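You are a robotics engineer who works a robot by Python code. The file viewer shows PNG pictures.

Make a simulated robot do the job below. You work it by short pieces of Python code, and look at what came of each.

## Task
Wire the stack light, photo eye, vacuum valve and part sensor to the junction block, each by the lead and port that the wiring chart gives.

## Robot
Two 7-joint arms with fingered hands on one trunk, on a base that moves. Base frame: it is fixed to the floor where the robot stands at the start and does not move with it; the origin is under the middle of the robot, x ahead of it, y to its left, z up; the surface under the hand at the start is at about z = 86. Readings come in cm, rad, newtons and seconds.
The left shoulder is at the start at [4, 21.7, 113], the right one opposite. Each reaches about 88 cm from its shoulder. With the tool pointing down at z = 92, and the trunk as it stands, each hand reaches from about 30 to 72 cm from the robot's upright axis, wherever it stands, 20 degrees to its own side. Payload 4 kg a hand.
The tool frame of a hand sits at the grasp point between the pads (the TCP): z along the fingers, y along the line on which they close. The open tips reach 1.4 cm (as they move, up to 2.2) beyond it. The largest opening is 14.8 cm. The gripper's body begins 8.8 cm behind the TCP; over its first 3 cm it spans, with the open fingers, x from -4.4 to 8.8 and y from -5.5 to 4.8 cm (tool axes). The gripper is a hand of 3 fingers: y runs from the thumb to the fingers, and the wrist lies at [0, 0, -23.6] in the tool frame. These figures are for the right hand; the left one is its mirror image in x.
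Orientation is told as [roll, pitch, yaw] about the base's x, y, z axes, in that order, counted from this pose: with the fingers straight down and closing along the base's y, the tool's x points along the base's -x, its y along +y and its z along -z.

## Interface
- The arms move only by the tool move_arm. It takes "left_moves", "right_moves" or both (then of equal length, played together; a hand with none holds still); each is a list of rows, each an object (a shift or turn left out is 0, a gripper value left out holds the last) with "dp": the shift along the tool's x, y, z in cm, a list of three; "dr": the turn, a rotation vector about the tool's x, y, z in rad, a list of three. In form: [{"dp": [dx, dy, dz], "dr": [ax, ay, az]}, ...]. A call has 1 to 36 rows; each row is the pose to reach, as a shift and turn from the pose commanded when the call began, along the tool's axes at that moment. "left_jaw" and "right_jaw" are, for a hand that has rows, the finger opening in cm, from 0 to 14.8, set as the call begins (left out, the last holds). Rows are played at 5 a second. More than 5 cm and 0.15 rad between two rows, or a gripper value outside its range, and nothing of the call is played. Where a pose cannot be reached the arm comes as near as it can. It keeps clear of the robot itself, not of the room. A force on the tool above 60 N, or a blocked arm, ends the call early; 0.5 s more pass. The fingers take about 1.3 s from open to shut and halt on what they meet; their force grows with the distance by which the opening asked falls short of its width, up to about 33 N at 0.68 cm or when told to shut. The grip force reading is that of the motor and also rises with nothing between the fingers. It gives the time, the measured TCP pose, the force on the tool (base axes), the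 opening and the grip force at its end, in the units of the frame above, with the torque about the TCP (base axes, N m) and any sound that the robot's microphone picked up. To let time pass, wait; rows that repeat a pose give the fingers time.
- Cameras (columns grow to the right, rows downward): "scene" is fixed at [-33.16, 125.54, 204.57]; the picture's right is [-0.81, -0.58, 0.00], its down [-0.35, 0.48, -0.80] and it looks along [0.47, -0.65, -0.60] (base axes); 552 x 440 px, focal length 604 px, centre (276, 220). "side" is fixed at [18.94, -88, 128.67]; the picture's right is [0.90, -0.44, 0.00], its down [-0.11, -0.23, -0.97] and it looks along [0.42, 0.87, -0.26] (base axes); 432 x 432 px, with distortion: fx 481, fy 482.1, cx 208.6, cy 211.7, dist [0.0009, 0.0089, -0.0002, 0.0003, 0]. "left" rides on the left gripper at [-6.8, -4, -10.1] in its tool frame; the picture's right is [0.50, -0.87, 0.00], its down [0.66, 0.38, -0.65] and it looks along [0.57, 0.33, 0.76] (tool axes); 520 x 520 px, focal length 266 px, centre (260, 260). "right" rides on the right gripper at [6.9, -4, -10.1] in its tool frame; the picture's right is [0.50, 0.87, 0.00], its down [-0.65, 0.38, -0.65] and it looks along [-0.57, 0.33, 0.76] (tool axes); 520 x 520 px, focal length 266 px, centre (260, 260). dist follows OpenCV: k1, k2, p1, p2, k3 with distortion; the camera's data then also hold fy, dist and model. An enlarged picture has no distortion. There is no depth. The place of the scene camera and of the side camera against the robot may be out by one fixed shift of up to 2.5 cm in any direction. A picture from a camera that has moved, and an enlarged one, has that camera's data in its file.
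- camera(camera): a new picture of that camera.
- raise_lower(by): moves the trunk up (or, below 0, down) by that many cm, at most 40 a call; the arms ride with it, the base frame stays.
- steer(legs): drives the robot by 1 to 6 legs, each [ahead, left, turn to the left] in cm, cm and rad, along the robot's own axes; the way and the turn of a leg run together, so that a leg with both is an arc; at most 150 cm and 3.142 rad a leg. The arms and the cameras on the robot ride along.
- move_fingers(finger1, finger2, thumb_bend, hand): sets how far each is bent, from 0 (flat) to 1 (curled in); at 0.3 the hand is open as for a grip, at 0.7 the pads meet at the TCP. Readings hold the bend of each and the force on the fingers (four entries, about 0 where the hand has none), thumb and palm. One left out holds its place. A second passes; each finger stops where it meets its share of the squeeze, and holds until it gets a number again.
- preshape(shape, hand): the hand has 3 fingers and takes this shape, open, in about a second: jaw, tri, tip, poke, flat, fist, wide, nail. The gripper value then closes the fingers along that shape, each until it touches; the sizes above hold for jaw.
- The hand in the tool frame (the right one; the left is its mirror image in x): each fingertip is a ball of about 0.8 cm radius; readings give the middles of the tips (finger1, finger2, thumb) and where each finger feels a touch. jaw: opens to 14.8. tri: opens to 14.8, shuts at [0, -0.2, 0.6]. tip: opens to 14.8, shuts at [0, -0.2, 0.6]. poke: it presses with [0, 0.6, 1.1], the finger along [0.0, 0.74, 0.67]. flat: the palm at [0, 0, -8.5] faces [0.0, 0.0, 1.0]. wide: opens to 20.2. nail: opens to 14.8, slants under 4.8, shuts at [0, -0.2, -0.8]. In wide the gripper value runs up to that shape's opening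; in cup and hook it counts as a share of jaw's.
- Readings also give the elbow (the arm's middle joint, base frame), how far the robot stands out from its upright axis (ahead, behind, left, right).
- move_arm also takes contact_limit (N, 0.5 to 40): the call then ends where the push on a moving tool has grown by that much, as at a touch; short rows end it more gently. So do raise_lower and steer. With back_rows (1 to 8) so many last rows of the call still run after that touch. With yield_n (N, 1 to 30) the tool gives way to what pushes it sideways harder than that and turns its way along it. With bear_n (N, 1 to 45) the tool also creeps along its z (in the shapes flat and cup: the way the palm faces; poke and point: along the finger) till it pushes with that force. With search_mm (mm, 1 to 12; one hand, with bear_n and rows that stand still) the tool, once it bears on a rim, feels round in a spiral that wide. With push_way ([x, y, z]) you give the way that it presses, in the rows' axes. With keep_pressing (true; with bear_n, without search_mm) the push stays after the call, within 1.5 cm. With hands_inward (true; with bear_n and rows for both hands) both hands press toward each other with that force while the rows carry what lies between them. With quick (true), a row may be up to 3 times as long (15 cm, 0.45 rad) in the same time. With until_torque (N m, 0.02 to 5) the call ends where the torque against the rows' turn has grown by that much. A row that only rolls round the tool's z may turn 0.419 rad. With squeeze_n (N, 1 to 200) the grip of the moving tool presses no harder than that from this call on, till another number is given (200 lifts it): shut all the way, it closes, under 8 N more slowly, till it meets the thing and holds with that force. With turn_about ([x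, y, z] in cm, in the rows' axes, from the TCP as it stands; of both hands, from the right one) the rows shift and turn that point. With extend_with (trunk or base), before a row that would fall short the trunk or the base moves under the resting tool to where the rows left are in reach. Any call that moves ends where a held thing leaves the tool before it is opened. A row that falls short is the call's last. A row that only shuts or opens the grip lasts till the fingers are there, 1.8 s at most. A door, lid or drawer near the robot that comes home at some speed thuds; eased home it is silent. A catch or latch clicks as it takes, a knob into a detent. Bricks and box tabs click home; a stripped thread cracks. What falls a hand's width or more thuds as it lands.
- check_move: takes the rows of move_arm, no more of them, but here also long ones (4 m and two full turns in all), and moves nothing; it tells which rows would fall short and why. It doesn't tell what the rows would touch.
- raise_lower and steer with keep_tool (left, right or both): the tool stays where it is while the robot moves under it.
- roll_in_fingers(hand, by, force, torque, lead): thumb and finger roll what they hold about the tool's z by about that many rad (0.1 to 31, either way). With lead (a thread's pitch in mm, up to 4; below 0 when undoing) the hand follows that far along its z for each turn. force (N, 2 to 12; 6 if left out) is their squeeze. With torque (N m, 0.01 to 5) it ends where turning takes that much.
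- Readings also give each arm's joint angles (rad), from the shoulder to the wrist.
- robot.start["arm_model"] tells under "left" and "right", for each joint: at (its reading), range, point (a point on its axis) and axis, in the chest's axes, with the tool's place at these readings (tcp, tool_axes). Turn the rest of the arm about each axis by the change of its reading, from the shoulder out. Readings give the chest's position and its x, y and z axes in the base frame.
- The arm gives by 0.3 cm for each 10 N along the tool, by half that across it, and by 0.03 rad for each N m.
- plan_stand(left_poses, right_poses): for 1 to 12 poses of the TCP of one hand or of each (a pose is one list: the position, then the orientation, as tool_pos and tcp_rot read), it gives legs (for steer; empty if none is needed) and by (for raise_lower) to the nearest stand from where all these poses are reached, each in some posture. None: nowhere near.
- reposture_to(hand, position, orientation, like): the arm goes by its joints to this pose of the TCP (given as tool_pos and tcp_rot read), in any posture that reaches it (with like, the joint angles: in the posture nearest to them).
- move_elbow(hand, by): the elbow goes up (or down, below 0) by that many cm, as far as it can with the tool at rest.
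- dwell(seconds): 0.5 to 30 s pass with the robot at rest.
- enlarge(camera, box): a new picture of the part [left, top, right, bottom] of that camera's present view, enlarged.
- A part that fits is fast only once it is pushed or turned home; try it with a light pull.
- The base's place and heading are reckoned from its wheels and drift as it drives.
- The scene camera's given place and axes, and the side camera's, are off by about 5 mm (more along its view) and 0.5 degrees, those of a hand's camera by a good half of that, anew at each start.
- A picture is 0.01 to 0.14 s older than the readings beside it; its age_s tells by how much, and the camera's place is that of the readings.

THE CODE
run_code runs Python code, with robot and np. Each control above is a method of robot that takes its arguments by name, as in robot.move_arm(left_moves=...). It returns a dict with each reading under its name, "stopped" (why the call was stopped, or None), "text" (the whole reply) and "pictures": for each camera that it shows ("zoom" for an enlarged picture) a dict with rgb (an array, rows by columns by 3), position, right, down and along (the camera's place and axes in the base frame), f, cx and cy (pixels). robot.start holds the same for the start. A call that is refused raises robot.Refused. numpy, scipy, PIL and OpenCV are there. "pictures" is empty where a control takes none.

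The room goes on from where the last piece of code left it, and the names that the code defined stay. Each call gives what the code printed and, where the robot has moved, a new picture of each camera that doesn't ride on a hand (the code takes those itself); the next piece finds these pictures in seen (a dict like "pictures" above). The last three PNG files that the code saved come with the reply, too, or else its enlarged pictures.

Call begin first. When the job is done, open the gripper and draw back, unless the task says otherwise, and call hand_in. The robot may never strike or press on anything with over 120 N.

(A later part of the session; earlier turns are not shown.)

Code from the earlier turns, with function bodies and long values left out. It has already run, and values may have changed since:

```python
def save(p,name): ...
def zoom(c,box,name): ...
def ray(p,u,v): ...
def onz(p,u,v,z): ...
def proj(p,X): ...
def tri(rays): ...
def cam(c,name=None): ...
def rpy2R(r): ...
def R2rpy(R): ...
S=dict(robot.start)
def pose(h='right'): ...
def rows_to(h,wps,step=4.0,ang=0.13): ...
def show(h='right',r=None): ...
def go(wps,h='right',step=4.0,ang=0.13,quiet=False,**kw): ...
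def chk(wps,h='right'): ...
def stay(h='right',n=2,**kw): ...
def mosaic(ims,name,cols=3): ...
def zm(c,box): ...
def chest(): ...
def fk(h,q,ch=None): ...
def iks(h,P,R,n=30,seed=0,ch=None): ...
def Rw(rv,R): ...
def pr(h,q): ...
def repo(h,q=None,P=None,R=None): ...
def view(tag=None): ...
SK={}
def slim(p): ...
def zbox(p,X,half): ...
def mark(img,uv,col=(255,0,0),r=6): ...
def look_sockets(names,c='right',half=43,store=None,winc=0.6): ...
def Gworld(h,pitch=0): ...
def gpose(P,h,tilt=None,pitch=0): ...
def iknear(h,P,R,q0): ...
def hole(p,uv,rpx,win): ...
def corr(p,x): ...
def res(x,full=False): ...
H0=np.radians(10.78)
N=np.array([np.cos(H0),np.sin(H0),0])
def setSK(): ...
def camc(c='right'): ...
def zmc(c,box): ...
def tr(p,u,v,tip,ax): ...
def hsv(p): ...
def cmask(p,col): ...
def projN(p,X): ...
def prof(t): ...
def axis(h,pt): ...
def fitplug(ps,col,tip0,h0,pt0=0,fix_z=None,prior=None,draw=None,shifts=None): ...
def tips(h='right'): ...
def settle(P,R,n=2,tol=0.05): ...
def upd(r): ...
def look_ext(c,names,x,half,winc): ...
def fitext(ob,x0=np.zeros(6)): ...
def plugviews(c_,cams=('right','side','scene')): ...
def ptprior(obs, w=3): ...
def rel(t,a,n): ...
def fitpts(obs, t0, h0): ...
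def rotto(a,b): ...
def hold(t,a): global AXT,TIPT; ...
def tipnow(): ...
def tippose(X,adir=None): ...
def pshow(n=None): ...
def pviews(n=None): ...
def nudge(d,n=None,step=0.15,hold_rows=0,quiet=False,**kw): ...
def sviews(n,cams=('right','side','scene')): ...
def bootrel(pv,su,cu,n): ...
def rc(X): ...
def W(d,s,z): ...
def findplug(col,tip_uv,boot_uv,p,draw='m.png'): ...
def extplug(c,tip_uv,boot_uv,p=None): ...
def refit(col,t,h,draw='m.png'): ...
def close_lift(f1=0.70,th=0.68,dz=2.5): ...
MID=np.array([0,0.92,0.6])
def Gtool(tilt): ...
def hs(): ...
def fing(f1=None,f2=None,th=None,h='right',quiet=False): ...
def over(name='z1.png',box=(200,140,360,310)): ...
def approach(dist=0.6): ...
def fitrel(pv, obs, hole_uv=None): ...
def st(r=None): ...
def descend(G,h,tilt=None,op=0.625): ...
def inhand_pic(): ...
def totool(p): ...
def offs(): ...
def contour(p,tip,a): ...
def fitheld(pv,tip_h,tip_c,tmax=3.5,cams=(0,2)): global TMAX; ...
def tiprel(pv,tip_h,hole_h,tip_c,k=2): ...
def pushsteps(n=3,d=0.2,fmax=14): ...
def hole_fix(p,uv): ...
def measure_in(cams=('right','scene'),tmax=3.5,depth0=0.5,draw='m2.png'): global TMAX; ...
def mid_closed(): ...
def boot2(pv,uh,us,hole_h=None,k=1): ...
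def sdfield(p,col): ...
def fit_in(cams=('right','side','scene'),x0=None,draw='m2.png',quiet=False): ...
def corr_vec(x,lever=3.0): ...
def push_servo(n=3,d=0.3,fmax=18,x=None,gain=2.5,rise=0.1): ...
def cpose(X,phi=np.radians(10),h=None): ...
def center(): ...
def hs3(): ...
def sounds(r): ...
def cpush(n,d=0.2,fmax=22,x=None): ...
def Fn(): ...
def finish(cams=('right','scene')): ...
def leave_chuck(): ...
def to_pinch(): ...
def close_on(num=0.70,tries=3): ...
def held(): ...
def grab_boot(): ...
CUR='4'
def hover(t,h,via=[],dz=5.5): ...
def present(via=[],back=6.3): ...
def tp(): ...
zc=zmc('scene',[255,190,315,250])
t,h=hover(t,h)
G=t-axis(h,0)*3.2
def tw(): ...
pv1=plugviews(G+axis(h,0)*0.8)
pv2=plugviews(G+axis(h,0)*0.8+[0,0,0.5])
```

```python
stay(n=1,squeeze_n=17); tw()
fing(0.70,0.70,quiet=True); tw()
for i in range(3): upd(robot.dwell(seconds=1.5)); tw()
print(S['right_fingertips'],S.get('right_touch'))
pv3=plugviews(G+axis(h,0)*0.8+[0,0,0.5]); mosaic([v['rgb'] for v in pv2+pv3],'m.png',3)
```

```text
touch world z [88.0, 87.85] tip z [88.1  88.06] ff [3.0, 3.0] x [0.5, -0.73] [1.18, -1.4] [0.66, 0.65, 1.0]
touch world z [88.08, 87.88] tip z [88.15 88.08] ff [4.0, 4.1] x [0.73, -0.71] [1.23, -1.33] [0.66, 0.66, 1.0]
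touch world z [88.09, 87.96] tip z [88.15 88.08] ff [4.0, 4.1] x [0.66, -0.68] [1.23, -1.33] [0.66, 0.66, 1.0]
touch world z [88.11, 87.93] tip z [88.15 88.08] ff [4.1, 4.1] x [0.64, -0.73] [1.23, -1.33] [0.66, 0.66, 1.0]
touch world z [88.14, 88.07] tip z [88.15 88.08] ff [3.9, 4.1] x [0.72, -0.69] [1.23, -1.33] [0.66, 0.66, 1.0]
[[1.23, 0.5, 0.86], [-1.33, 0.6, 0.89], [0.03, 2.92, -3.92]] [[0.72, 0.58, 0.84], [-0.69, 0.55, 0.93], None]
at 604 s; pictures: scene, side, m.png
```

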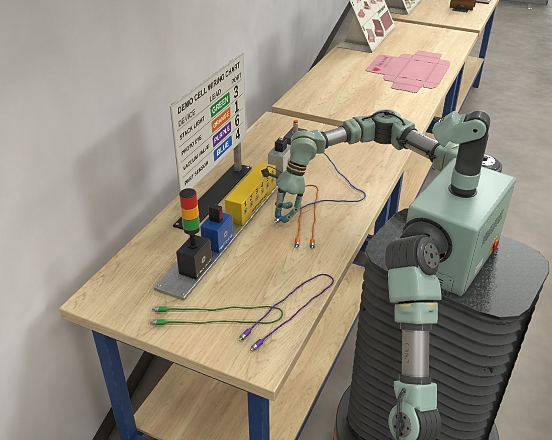

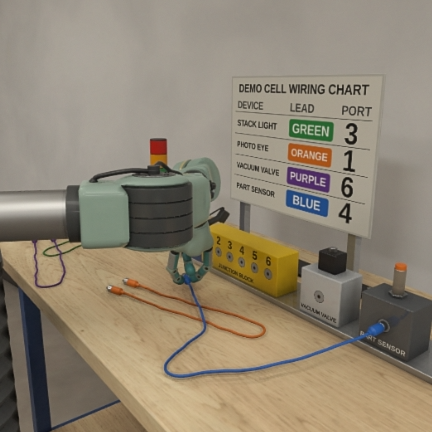

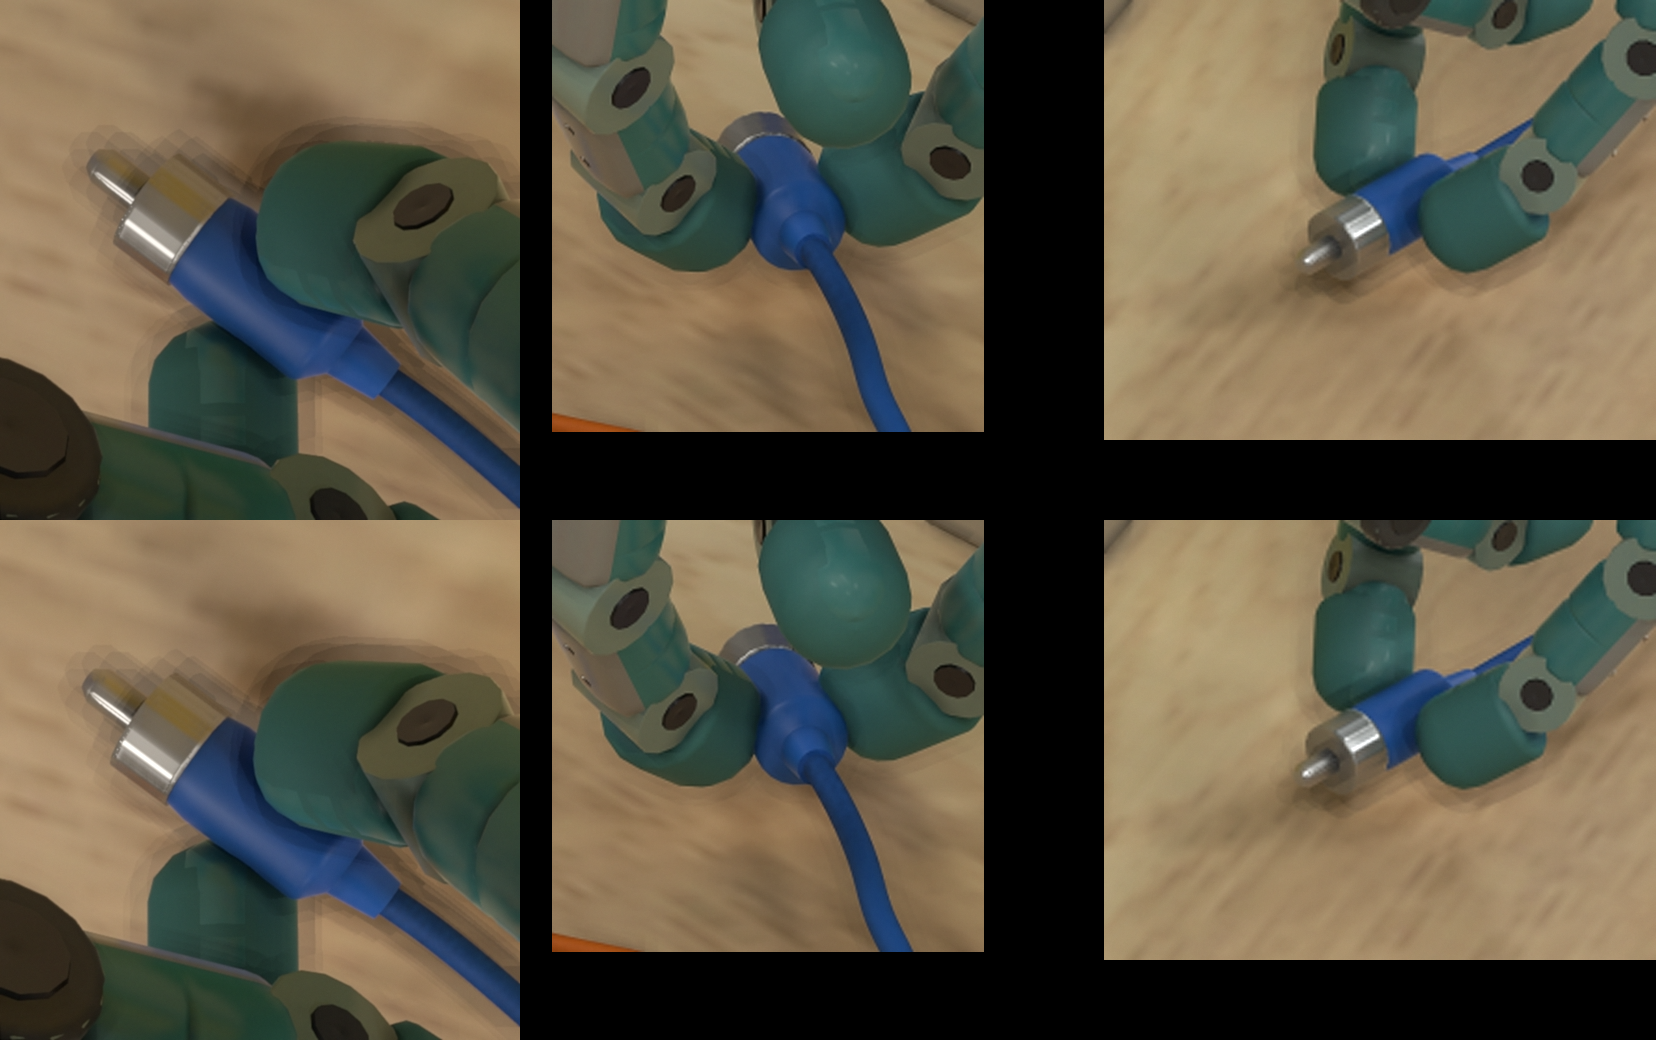

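```python
def normal_off(n=4):
    v=[]
    for i in range(n):
        upd(robot.dwell(seconds=0.5)); T=S.get('right_touch')
        if not T or T[0] is None or T[1] is None: print('lost'); return
        P,R=pose(); v.append([(R@(np.array(T[k])-S['right_fingertips'][k]))[2] for k in (0,1)])
    print('touch below tip',-np.mean(v,0),'ff',S['right_finger forces'][:2],S['right_fingertips'][:2])
normal_off()
stay(n=1,squeeze_n=26)
fing(0.72,0.72,quiet=True); tw(); normal_off(); normal_off()
pv4=plugviews(G+axis(h,0)*0.8+[0,0,0.5]); mosaic([v['rgb'] for v in pv3+pv4],'m.png',3)
```

```text
touch below tip [0.09 0.07] ff [4.0, 4.1] [[1.23, 0.5, 0.86], [-1.33, 0.6, 0.89]]
touch world z [88.28, 88.13] tip z [88.48 88.26] ff [6.4, 6.8] x [0.6, -0.69] [1.05, -1.33] [0.68, 0.66, 1.0]
touch below tip [0.24 0.1 ] ff [6.4, 6.8] [[1.05, 0.28, 0.6], [-1.33, 0.35, 0.8]]
touch below tip [0.26 0.13] ff [6.6, 6.8] [[1.05, 0.28, 0.6], [-1.33, 0.35, 0.8]]
at 611 s; pictures: scene, side, m.png
```

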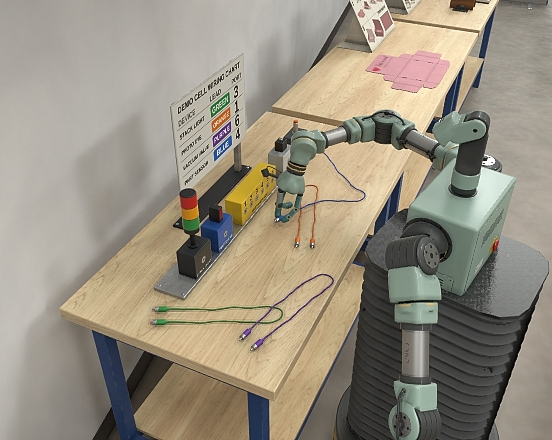

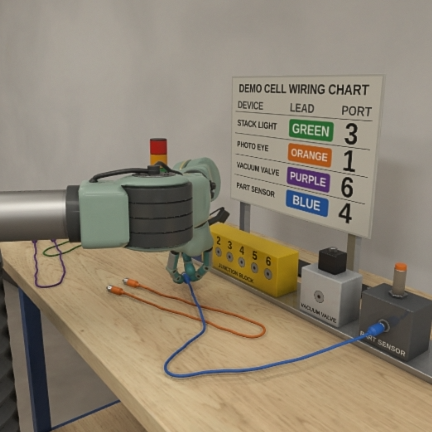

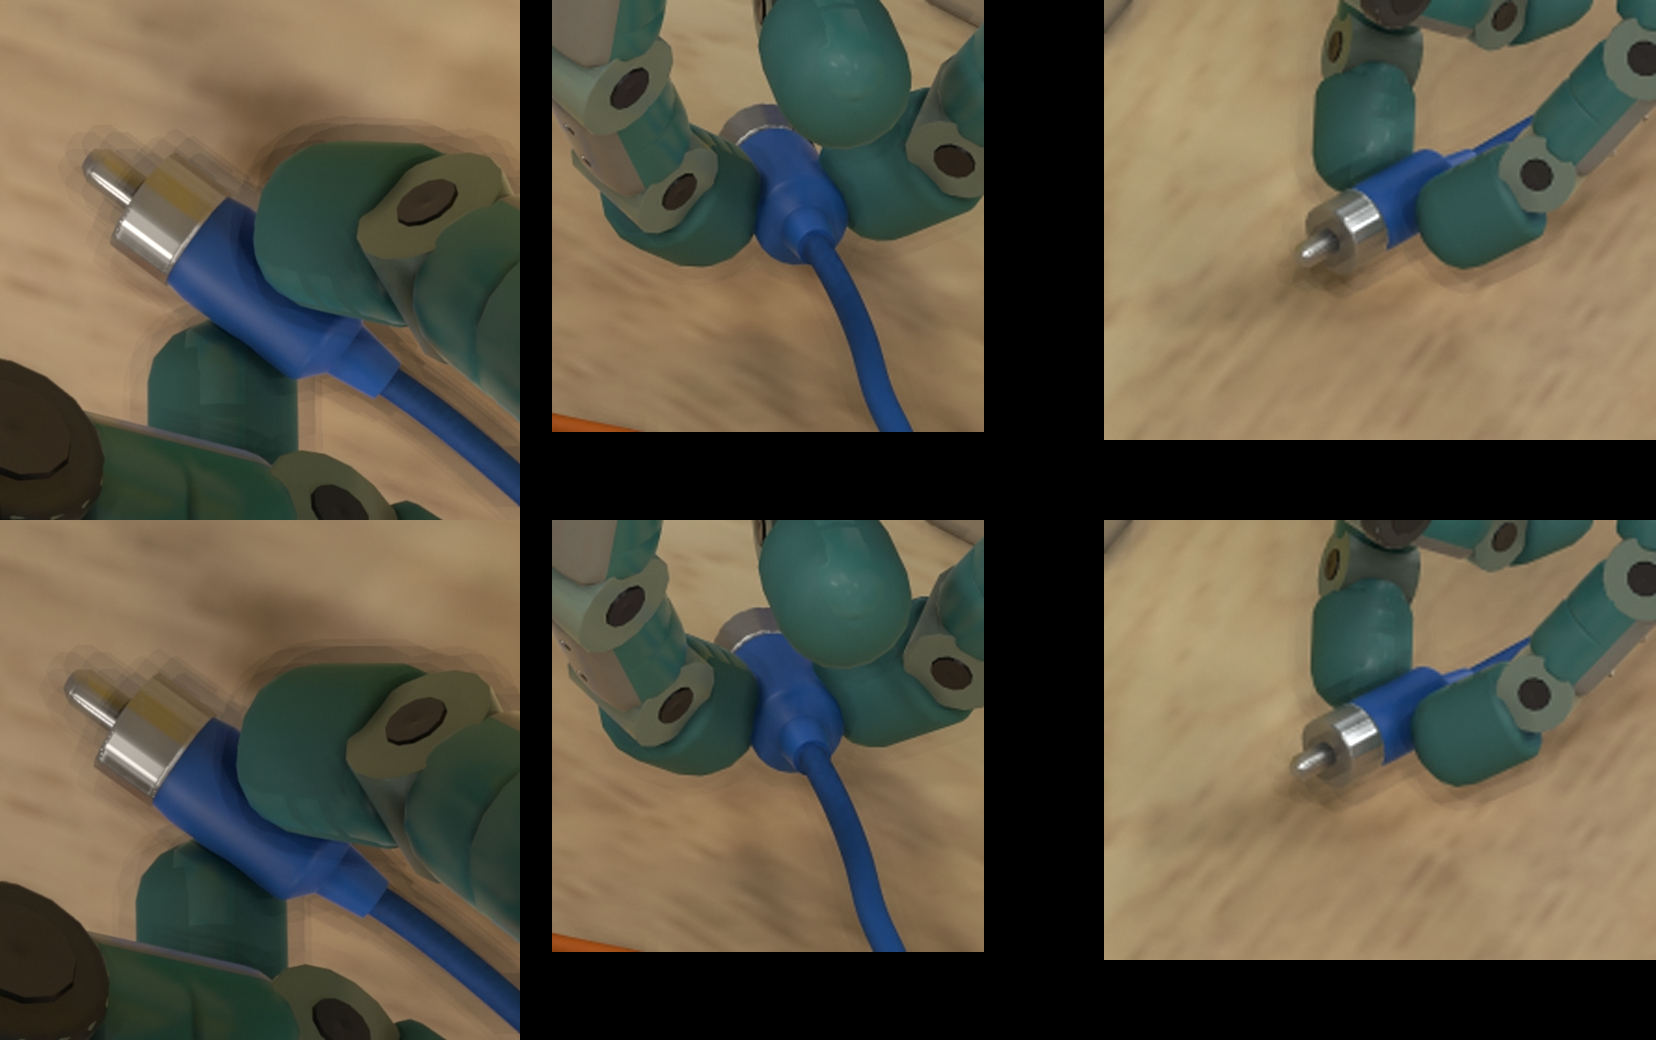

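```python
nudge([0,0,2.5],step=0.8,quiet=True); hs()
pv=present(); normal_off(2)
```

```text
bend [0.68, 0.66, 1.0] tips [[1.05, 0.28, 0.6], [-1.33, 0.35, 0.8]] ff [6.6, 6.8] 0.1 touch [[0.56, 0.44, 0.77], [-0.71, 0.38, 0.95], None] F None z [90.96 90.74]
right pos [62.23, -5.74, 92.62] rot [-0.423, -0.001, 1.759] F [-0.5, -0.1, 0.6] w 3.83 g 6.0 stop None t 616.0
bend [0.68, 0.66, 1.0] tips [[1.05, 0.28, 0.6], [-1.33, 0.35, 0.8]] ff [6.6, 6.7] 0.0 touch [[0.63, 0.44, 0.77], [-0.68, 0.39, 0.86], None] F [-0.03, -0.32, -0.17] z [91.96 91.75]
touch below tip [0.21 0.11] ff [6.5, 6.7] [[1.05, 0.28, 0.6], [-1.33, 0.35, 0.8]]
at 617 s; pictures: scene, side, m.png
```

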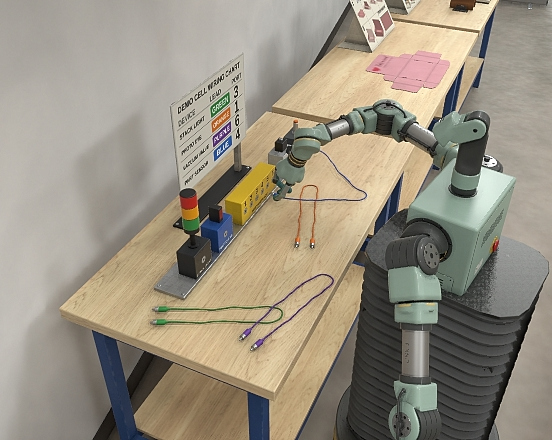

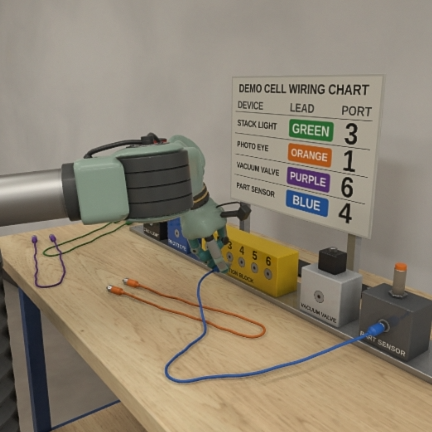

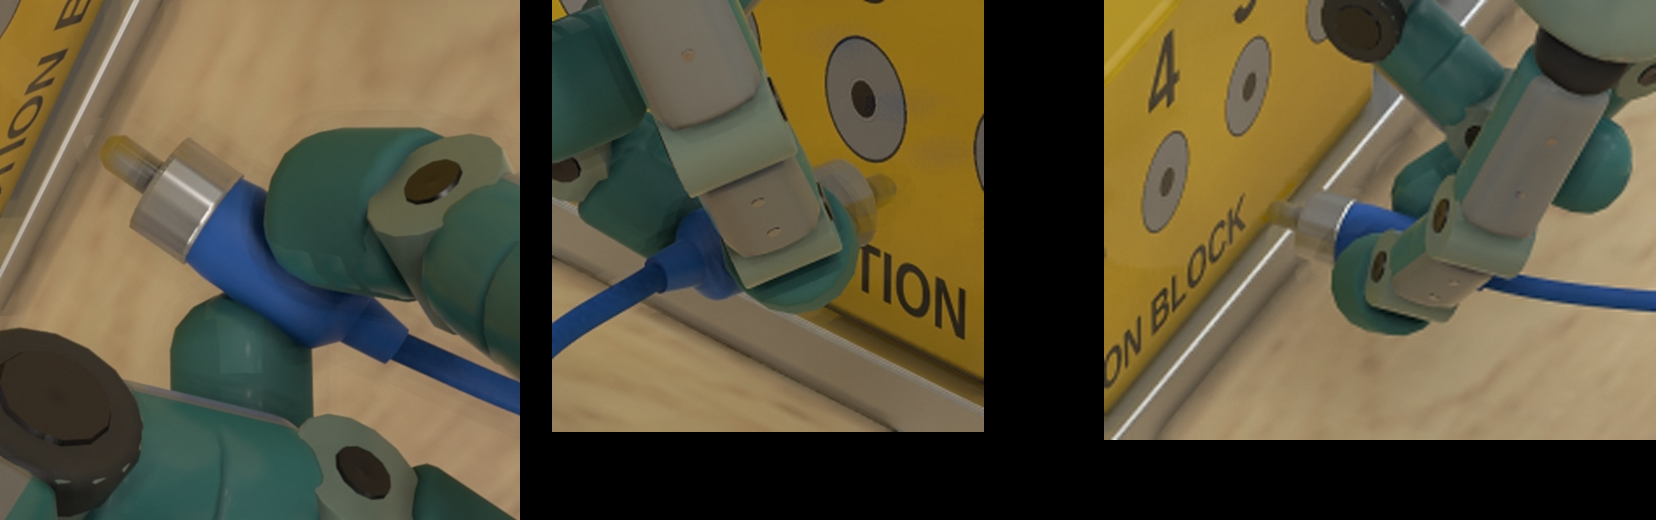

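```python
P,R=pose()
t,a=fitpts([(pv[0],0,104,146),(pv[0],4.95,398,347),(pv[1],0,343,185),(pv[1],4.95,104,277),(pv[2],0,165,211)],P+R@MID+N*3,H0)
rel(t,a,CUR); hold(t,a); pv=approach(0.6)
```

```text
res [ 0.06 -0.    0.02  0.01 -0.01 -0.   -0.    0.   -0.08 -0.03]
tip rel 4: ahead -2.41 left 0.24 up 0.16 | yaw err 0.6 pitch 4.9
in hand [-0.08 -2.58  2.25] [-0.01 -0.94  0.33]
tip rel 4: ahead -0.52 left 0.09 up 0.03 | yaw err -0.1 pitch -0.1
bend [0.68, 0.66, 1.0] tips [[1.05, 0.28, 0.6], [-1.33, 0.35, 0.8]] ff [6.5, 6.7] 0.0 touch [[0.6, 0.42, 0.77], [-0.7, 0.44, 0.83], None] F [0.39, -0.34, 0.3] z [92.11 91.9 ]
at 620 s; pictures: scene, side, m.png
```

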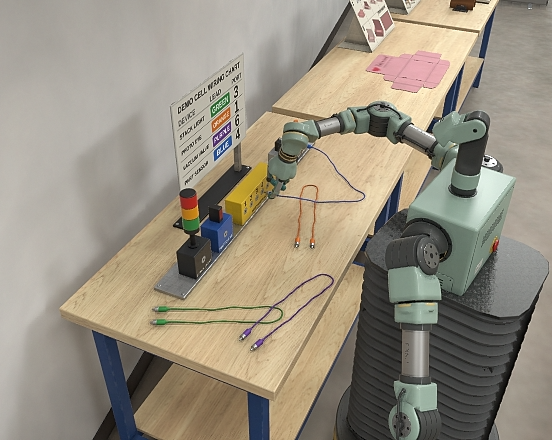

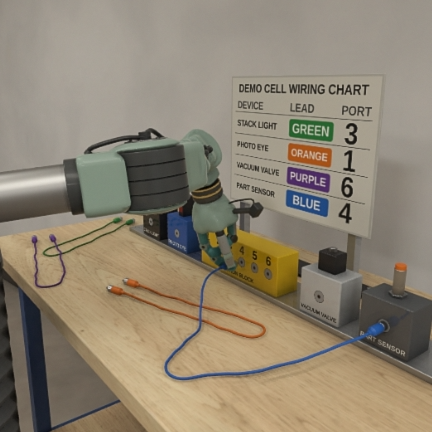

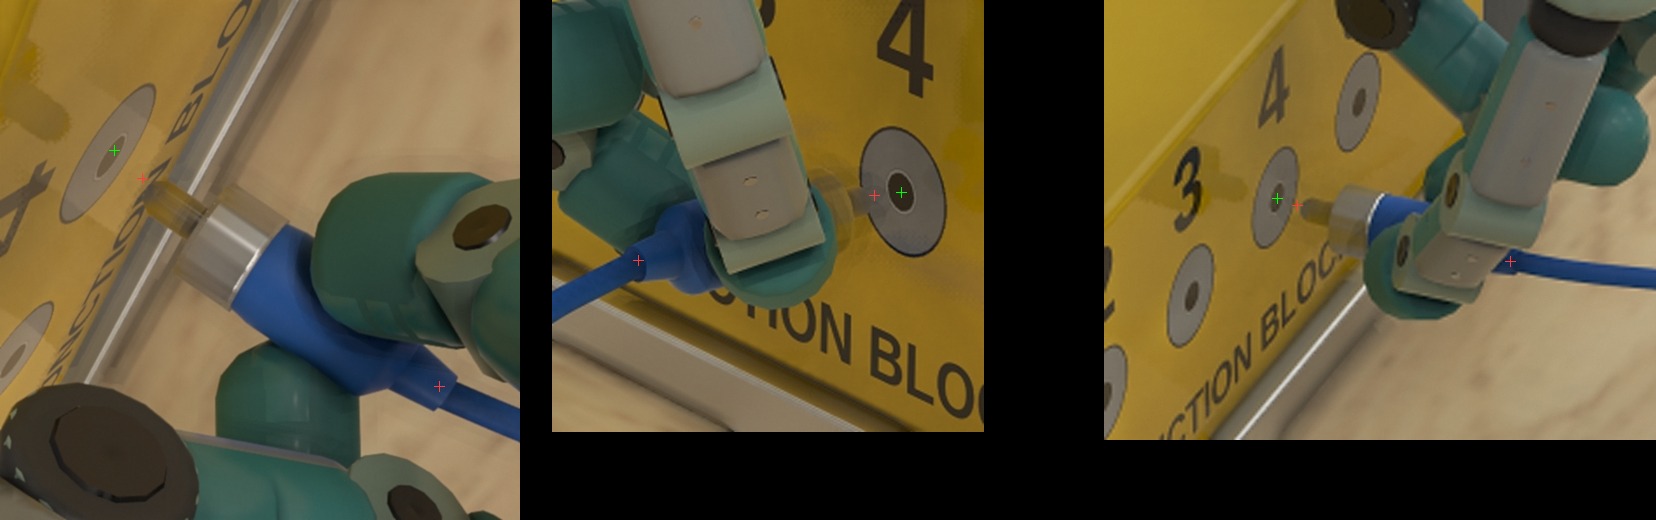

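```python
X=tiprel(pv,(146,185),(111,156),(196,208))
t,a=tipnow(); hold(X,a)
d=SK[CUR]-N*0.15-X; nudge(d,n=3,hold_rows=1)
pv,ims0=pviews(CUR)
nudge(N*0.25,n=2,hold_rows=2)
nudge(N*0.2,n=2,hold_rows=2); tw()
pv,ims=pviews(CUR); mosaic(ims0+ims,'m.png',3)
```

```text
tip ahead -0.58 left 0.08 up -0.03 [0.01 0.01]
in hand [-0.07 -2.5   2.29] [-0.01 -0.94  0.33]
tip -0.26 -0.02 -0.00 | F n,u,z -0.4 0.4 0.5 | fing [6.5, 6.8] [[1.05, 0.28, 0.6], [-1.33, 0.35, 0.8]] |  []
tip -0.01 -0.05 -0.06 | F n,u,z 0.1 -0.4 -0.8 | fing [6.5, 6.6] [[1.05, 0.28, 0.6], [-1.33, 0.35, 0.8]] |  []
tip 0.17 -0.06 -0.04 | F n,u,z -1.7 -0.2 -0.0 | fing [6.7, 6.7] [[1.19, 0.24, 0.66], [-1.28, 0.49, 0.78]] |  []
touch world z [91.87, 91.73] tip z [92.06 91.86] ff [6.7, 6.7] x [0.61, -0.83] [1.19, -1.28] [0.68, 0.66, 1.0]
at 623 s; pictures: scene, side, m.png
```

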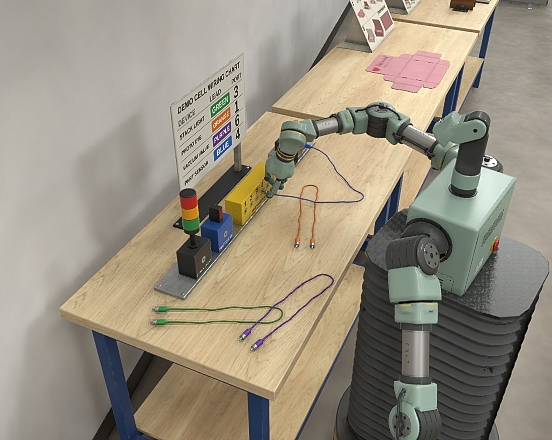

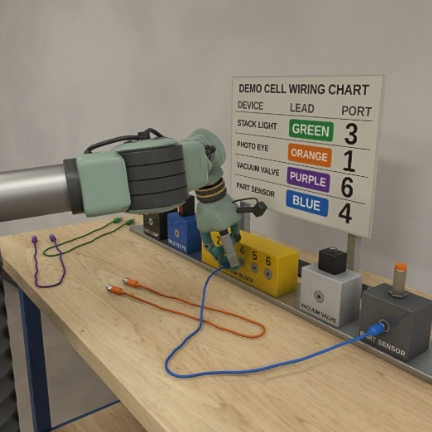

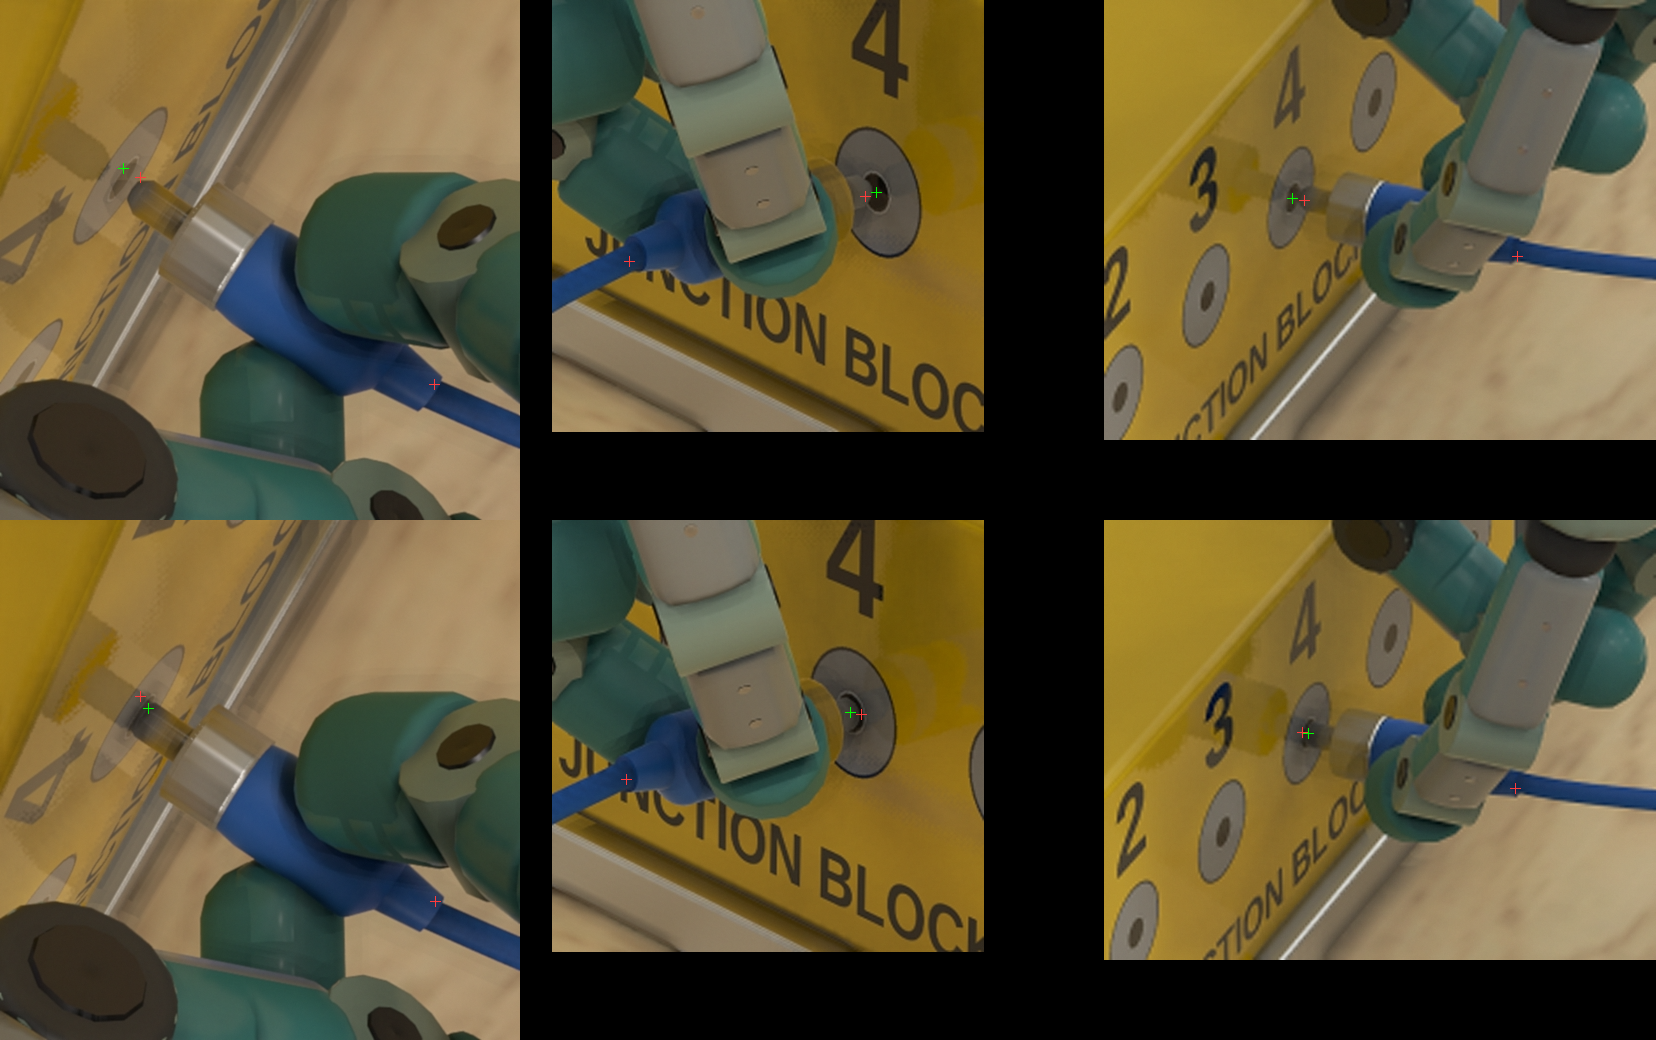

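```python
def ppush(n,d=0.2,fmax=9,dmax=0.45,up=0.0):
    for i in range(n):
        r=nudge(N*d+np.array([0,0,up]),n=2,hold_rows=2); tw()
        if not held(): print('LOST'); break
        x,_=fit_in()
        if -Fn()>fmax or x[0]>dmax or S.get('stopped'): break
    return x
x=ppush(2,0.2)
```

```text
tip 0.36 -0.03 -0.04 | F n,u,z -2.7 0.1 -0.2 | fing [7.0, 7.1] [[1.16, 0.34, 0.63], [-1.24, 0.48, 0.78]] |  []
touch world z [91.84, 91.76] tip z [92.05 91.87] ff [7.0, 7.1] x [0.7, -0.72] [1.16, -1.24] [0.67, 0.66, 1.0]
IN depth 0.12 yaw 0.6 pitch -0.9  (cam shift -0.03 -0.01, inliers 60/135)
tip 0.47 -0.05 0.05 | F n,u,z -3.9 -0.5 0.0 | fing [7.1, 7.1] [[1.14, 0.49, 0.7], [-1.22, 0.6, 0.77]] |  []
touch world z [92.0, 91.83] tip z [92.04 91.93] ff [7.1, 7.1] x [0.7, -0.69] [1.14, -1.22] [0.67, 0.66, 1.0]
IN depth 0.20 yaw 0.4 pitch -1.3  (cam shift -0.06 -0.05, inliers 59/135)
at 625 s; pictures: scene, side, m2.png
```

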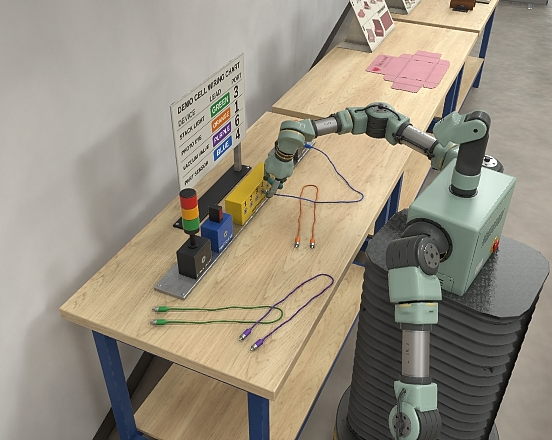

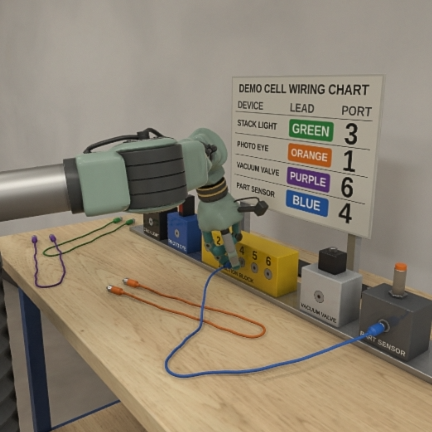

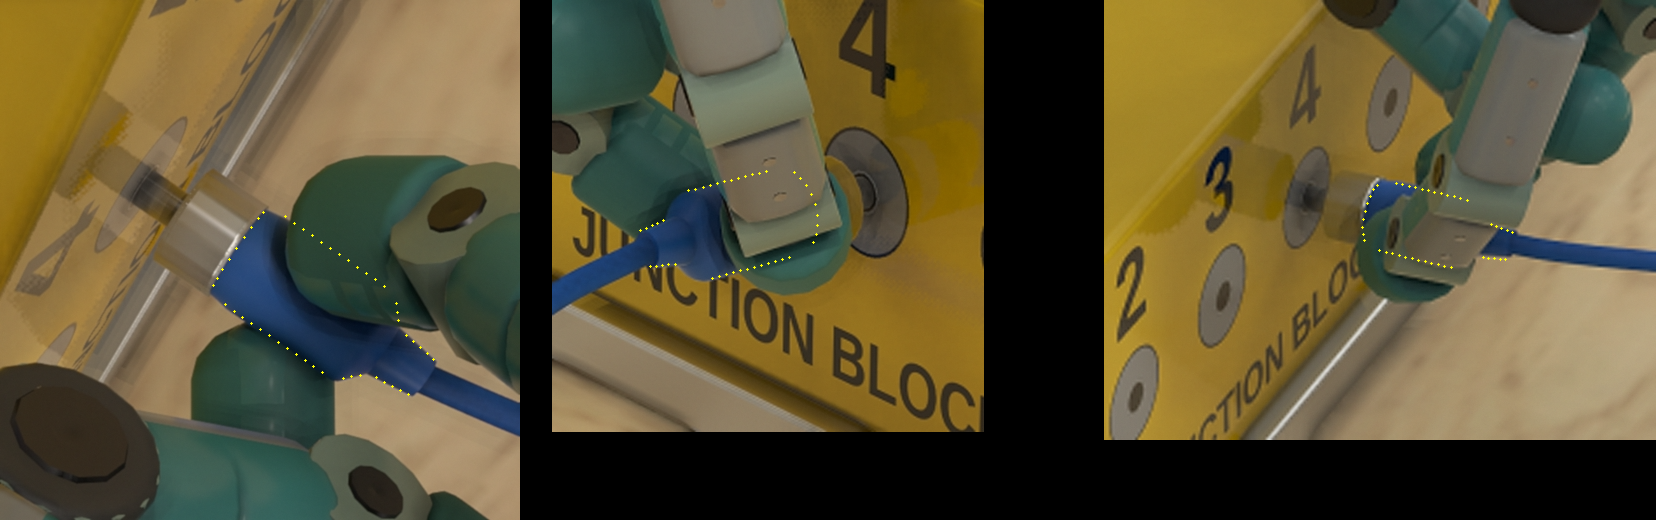

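```python
x=ppush(5,0.2,fmax=9.5,dmax=0.47)
```

```text
tip 0.72 0.06 0.07 | F n,u,z -6.0 -0.1 0.8 | fing [7.2, 7.5] [[1.16, 0.61, 0.71], [-1.17, 0.71, 0.79]] |  []
touch world z [91.88, 91.84] tip z [92.01 91.9 ] ff [7.2, 7.5] x [0.71, -0.69] [1.16, -1.17] [0.67, 0.66, 1.0]
IN depth 0.24 yaw 1.0 pitch -0.8  (cam shift -0.01 0.01, inliers 58/135)
tip 0.90 -0.02 0.15 | F n,u,z -7.6 -0.3 0.8 | fing [7.4, 7.4] [[1.19, 0.71, 0.75], [-1.19, 0.82, 0.81]] |  []
touch world z [91.83, 91.79] tip z [92.02 91.93] ff [7.4, 7.4] x [0.73, -0.72] [1.19, -1.19] [0.67, 0.65, 1.0]
IN depth 0.34 yaw 1.0 pitch 0.8  (cam shift -0.04 0.15, inliers 60/135)
tip 1.03 0.04 0.06 | F n,u,z -8.8 -0.1 0.9 | fing [7.5, 7.5] [[1.19, 0.71, 0.75], [-1.22, 0.88, 0.82]] |  []
touch world z [91.72, 91.81] tip z [91.93 91.81] ff [7.5, 7.5] x [0.71, -0.68] [1.19, -1.22] [0.66, 0.65, 1.0]
IN depth 0.37 yaw 1.2 pitch 0.8  (cam shift -0.05 0.11, inliers 60/135)
tip 1.24 -0.01 -0.00 | F n,u,z -9.4 -0.5 0.7 | fing [7.3, 7.3] [[1.19, 0.71, 0.75], [-1.22, 0.89, 0.93]] |  []
touch world z [91.73, 91.52] tip z [91.87 91.64] ff [7.3, 7.3] x [0.76, -0.76] [1.19, -1.22] [0.66, 0.65, 1.0]
IN depth 0.40 yaw 1.6 pitch 2.8  (cam shift -0.06 0.14, inliers 56/135)
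tip 1.32 0.02 0.10 | F n,u,z -9.7 -0.5 1.1 | fing [7.6, 7.1] [[1.22, 0.84, 0.77], [-1.22, 0.89, 0.93]] |  []
touch world z [91.8, 91.66] tip z [91.92 91.75] ff [7.6, 7.1] x [0.6, -0.63] [1.22, -1.22] [0.66, 0.65, 1.0]
IN depth 0.42 yaw 0.4 pitch 3.8  (cam shift 0.01 0.01, inliers 60/135)
at 630 s; pictures: scene, side, m2.png
```

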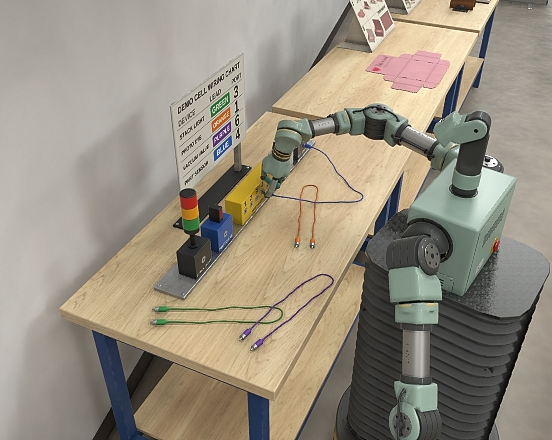

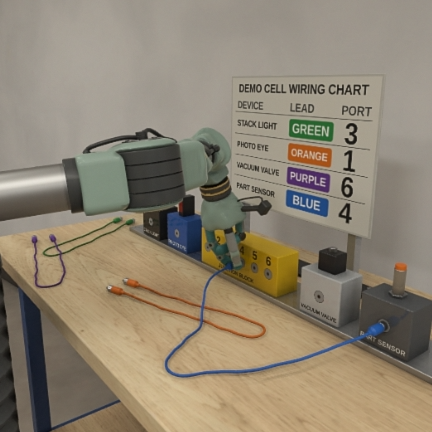

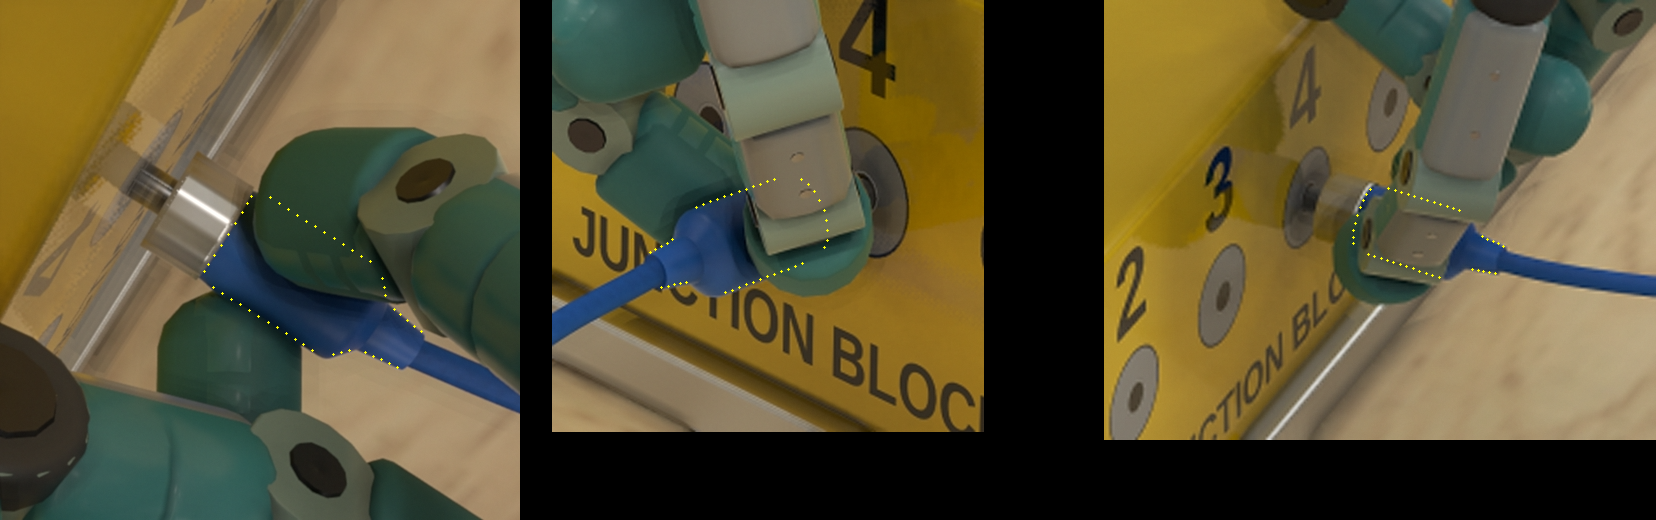

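```python
def release(up=0.0):
    for i in range(6):
        f=Fn()
        if f>-2.6: break
        nudge(-N*float(np.clip((-1.8-f)/16,0.08,0.3))+np.array([0,0,up]),n=2,hold_rows=2)
    x,_=fit_in(draw=None)
    fing(0.61,0.61,quiet=True); tw()
    for i in range(3):
        if max(S['right_finger forces'][:2])<0.2 and S['right_fingertips'][0][0]>1.8: break
        upd(robot.dwell(seconds=0.7))
    hs(); return fit_in()
x,(t,a)=release()
```

```text
tip 1.21 0.13 -0.10 | F n,u,z -6.4 -0.1 0.1 | fing [5.8, 6.3] [[1.05, 0.69, 0.7], [-1.28, 0.8, 1.0]] |  []
tip 1.03 -0.01 -0.06 | F n,u,z -3.0 -0.1 -0.6 | fing [5.5, 6.0] [[1.03, 0.53, 0.64], [-1.16, 0.77, 0.84]] |  []
tip 1.06 0.09 -0.02 | F n,u,z -1.6 0.9 0.1 | fing [5.7, 6.2] [[1.03, 0.53, 0.64], [-1.32, 0.63, 0.84]] |  []
IN depth 0.42 yaw 1.3 pitch 2.1  (cam shift 0.04 -0.05, inliers 53/135)
no touch [0.0, 0.0]
bend [0.61, 0.61, 0.99] tips [[2.16, 1.22, 0.65], [-2.08, 1.17, 0.77]] ff [0.0, 0.0] 0.0 touch None F [-0.26, 0.1, -0.1] z [91.74 91.64]
IN depth 0.42 yaw 1.0 pitch 2.9  (cam shift 0.05 -0.05, inliers 49/135)
at 633 s; pictures: scene, side, m2.png
```

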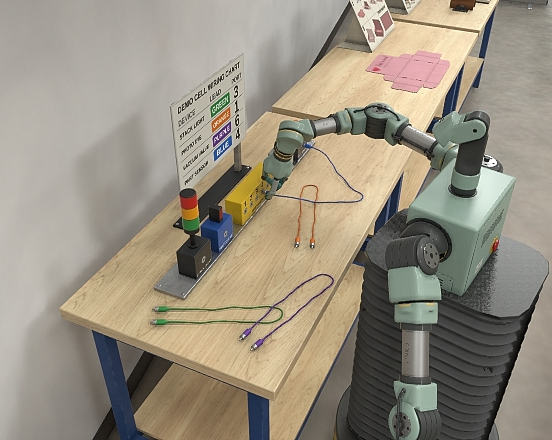

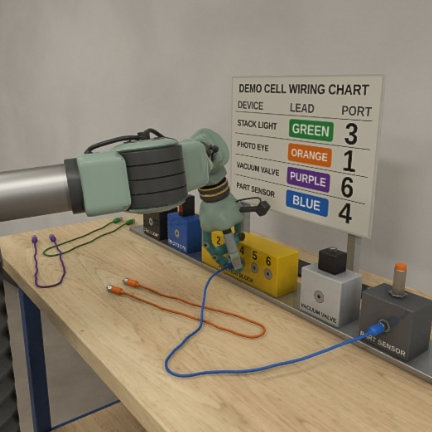

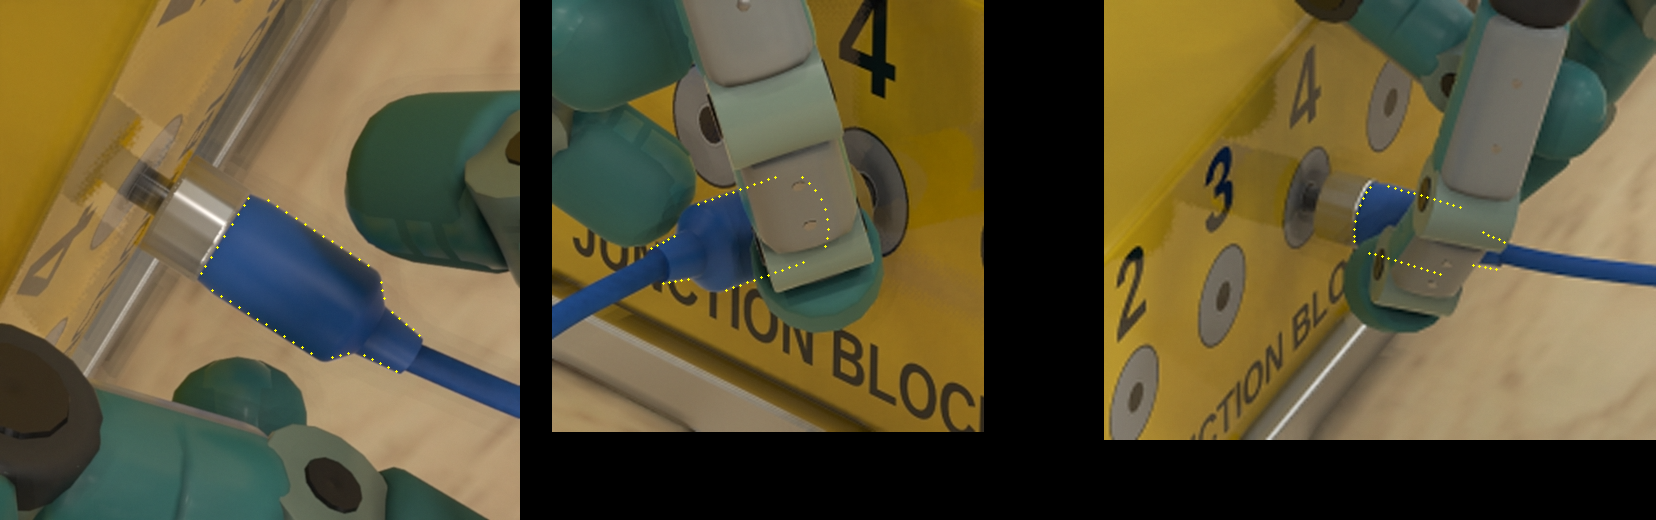

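```python
def to_chuck():
    nudge(-N*1.0+np.array([0,0,2.0]),step=0.8,quiet=True); nudge(-N*4+np.array([0,0,7]),step=2,quiet=True)
    fing(0.5,0.5,quiet=True); fing(None,None,0.5,quiet=True); upd(robot.dwell(seconds=1))
    upd(robot.preshape(shape='tip',hand='right')); stay(n=2,right_jaw=3.6); tp()
to_chuck()
r=chk([cpose(SK[CUR]-N*7+[0,0,8]),cpose(SK[CUR]-N*3+[0,0,4]),cpose(SK[CUR]-N*2.8)])
print(S['right_joint angles'],rc(S['right_elbow']))
```

```text
[0.61, 0.61, 0.6] [[2.1, 1.26, 0.64], [-2.09, 1.19, 0.57], [0.05, -2.6, 0.56]] 3.52
right hand would fall short: row 3, 4, 5, 6 (row 3: joint 5 at its end (1 is at the shoulder); short by 0.3 cm and 0.122 rad; another posture of the arm reaches the last pose; with extend_with the robot looks for a place from which the rows are in reach)
right fingertips at the last pose, as now bent (base frame): [[65.2, -7.5, 90.3], [64.4, -3.3, 90.3], [65.4, -5.3, 94.1]]
[1.855, 0.347, -1.663, 1.464, -2.089, 1.682, 0.438] [ 34.29 -22.37 122.34]
at 643 s; pictures: scene, side
```

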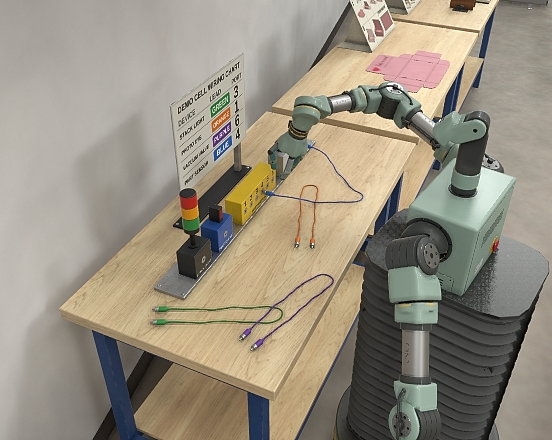

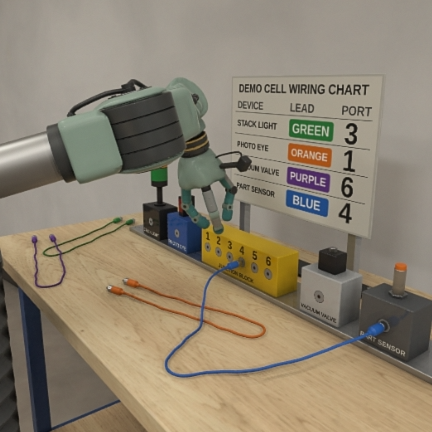

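```python
def listik(P,R,n=24):
    out=iks('right',P,R,n)
    for q in out:
        _,_,pts=fk('right',q); print(np.round(q,2),'elbow',np.round(rc(pts[3]),0),'wrist',np.round(rc(pts[5]),0),np.round(rc(pts[6]),0))
    return out
for phi in (10,20):
    print(phi); QS=listik(*cpose(SK['4']-N*2.8,np.radians(phi)))
# track the present posture along the turn
q=np.array(S['right_joint angles'])
for phi in (60,50,40,30,20,10):
    P,R=cpose(SK['4']-N*7+[0,0,8],np.radians(phi)); q,e=iknear('right',P,R,q); _,_,pts=fk('right',q); print(phi,np.round(q,2),round(e,2),np.round(rc(pts[3]),0))
```

```text
10
[ 0.9   0.46 -1.22  1.88  0.09 -1.33 -1.48] elbow [ 42. -25.  92.] wrist [27. -2. 96.] [21. -2. 95.]
[ 0.9   0.46 -1.23  1.88  2.48  1.33  0.92] elbow [ 42. -25.  93.] wrist [27. -2. 96.] [21. -2. 95.]
20
[ 1.02  0.47 -1.26  1.9   0.42 -1.46 -1.5 ] elbow [ 40. -26.  96.] wrist [ 26.  -2. 100.] [20. -2. 98.]
[ 0.76  0.33 -0.88  1.9   2.68  1.45  0.43] elbow [ 43. -21.  88.] wrist [ 26.  -2. 100.] [20. -2. 98.]
60 [ 1.9   0.4  -1.82  1.68 -2.15  1.4   0.76] 0.0 [ 36. -24. 123.]
50 [ 1.91  0.45 -1.87  1.85 -2.39  1.33  1.01] 0.0 [ 37. -26. 123.]
40 [ 1.89  0.47 -1.92  1.98 -2.68  1.34  1.22] 0.01 [ 37. -26. 122.]
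30 [ 2.15  0.3  -2.35  2.06 -2.86  1.14  1.8 ] 0.89 [ 37. -21. 130.]
20 [ 2.27  0.08 -2.53  2.05 -2.86  1.13  2.09] 4.01 [ 37. -13. 134.]
10 [ 2.27 -0.06 -2.57  2.03 -2.86  1.29  2.18] 6.72 [ 36.  -8. 134.]
at 643 s; pictures: none, as the robot has not moved
```

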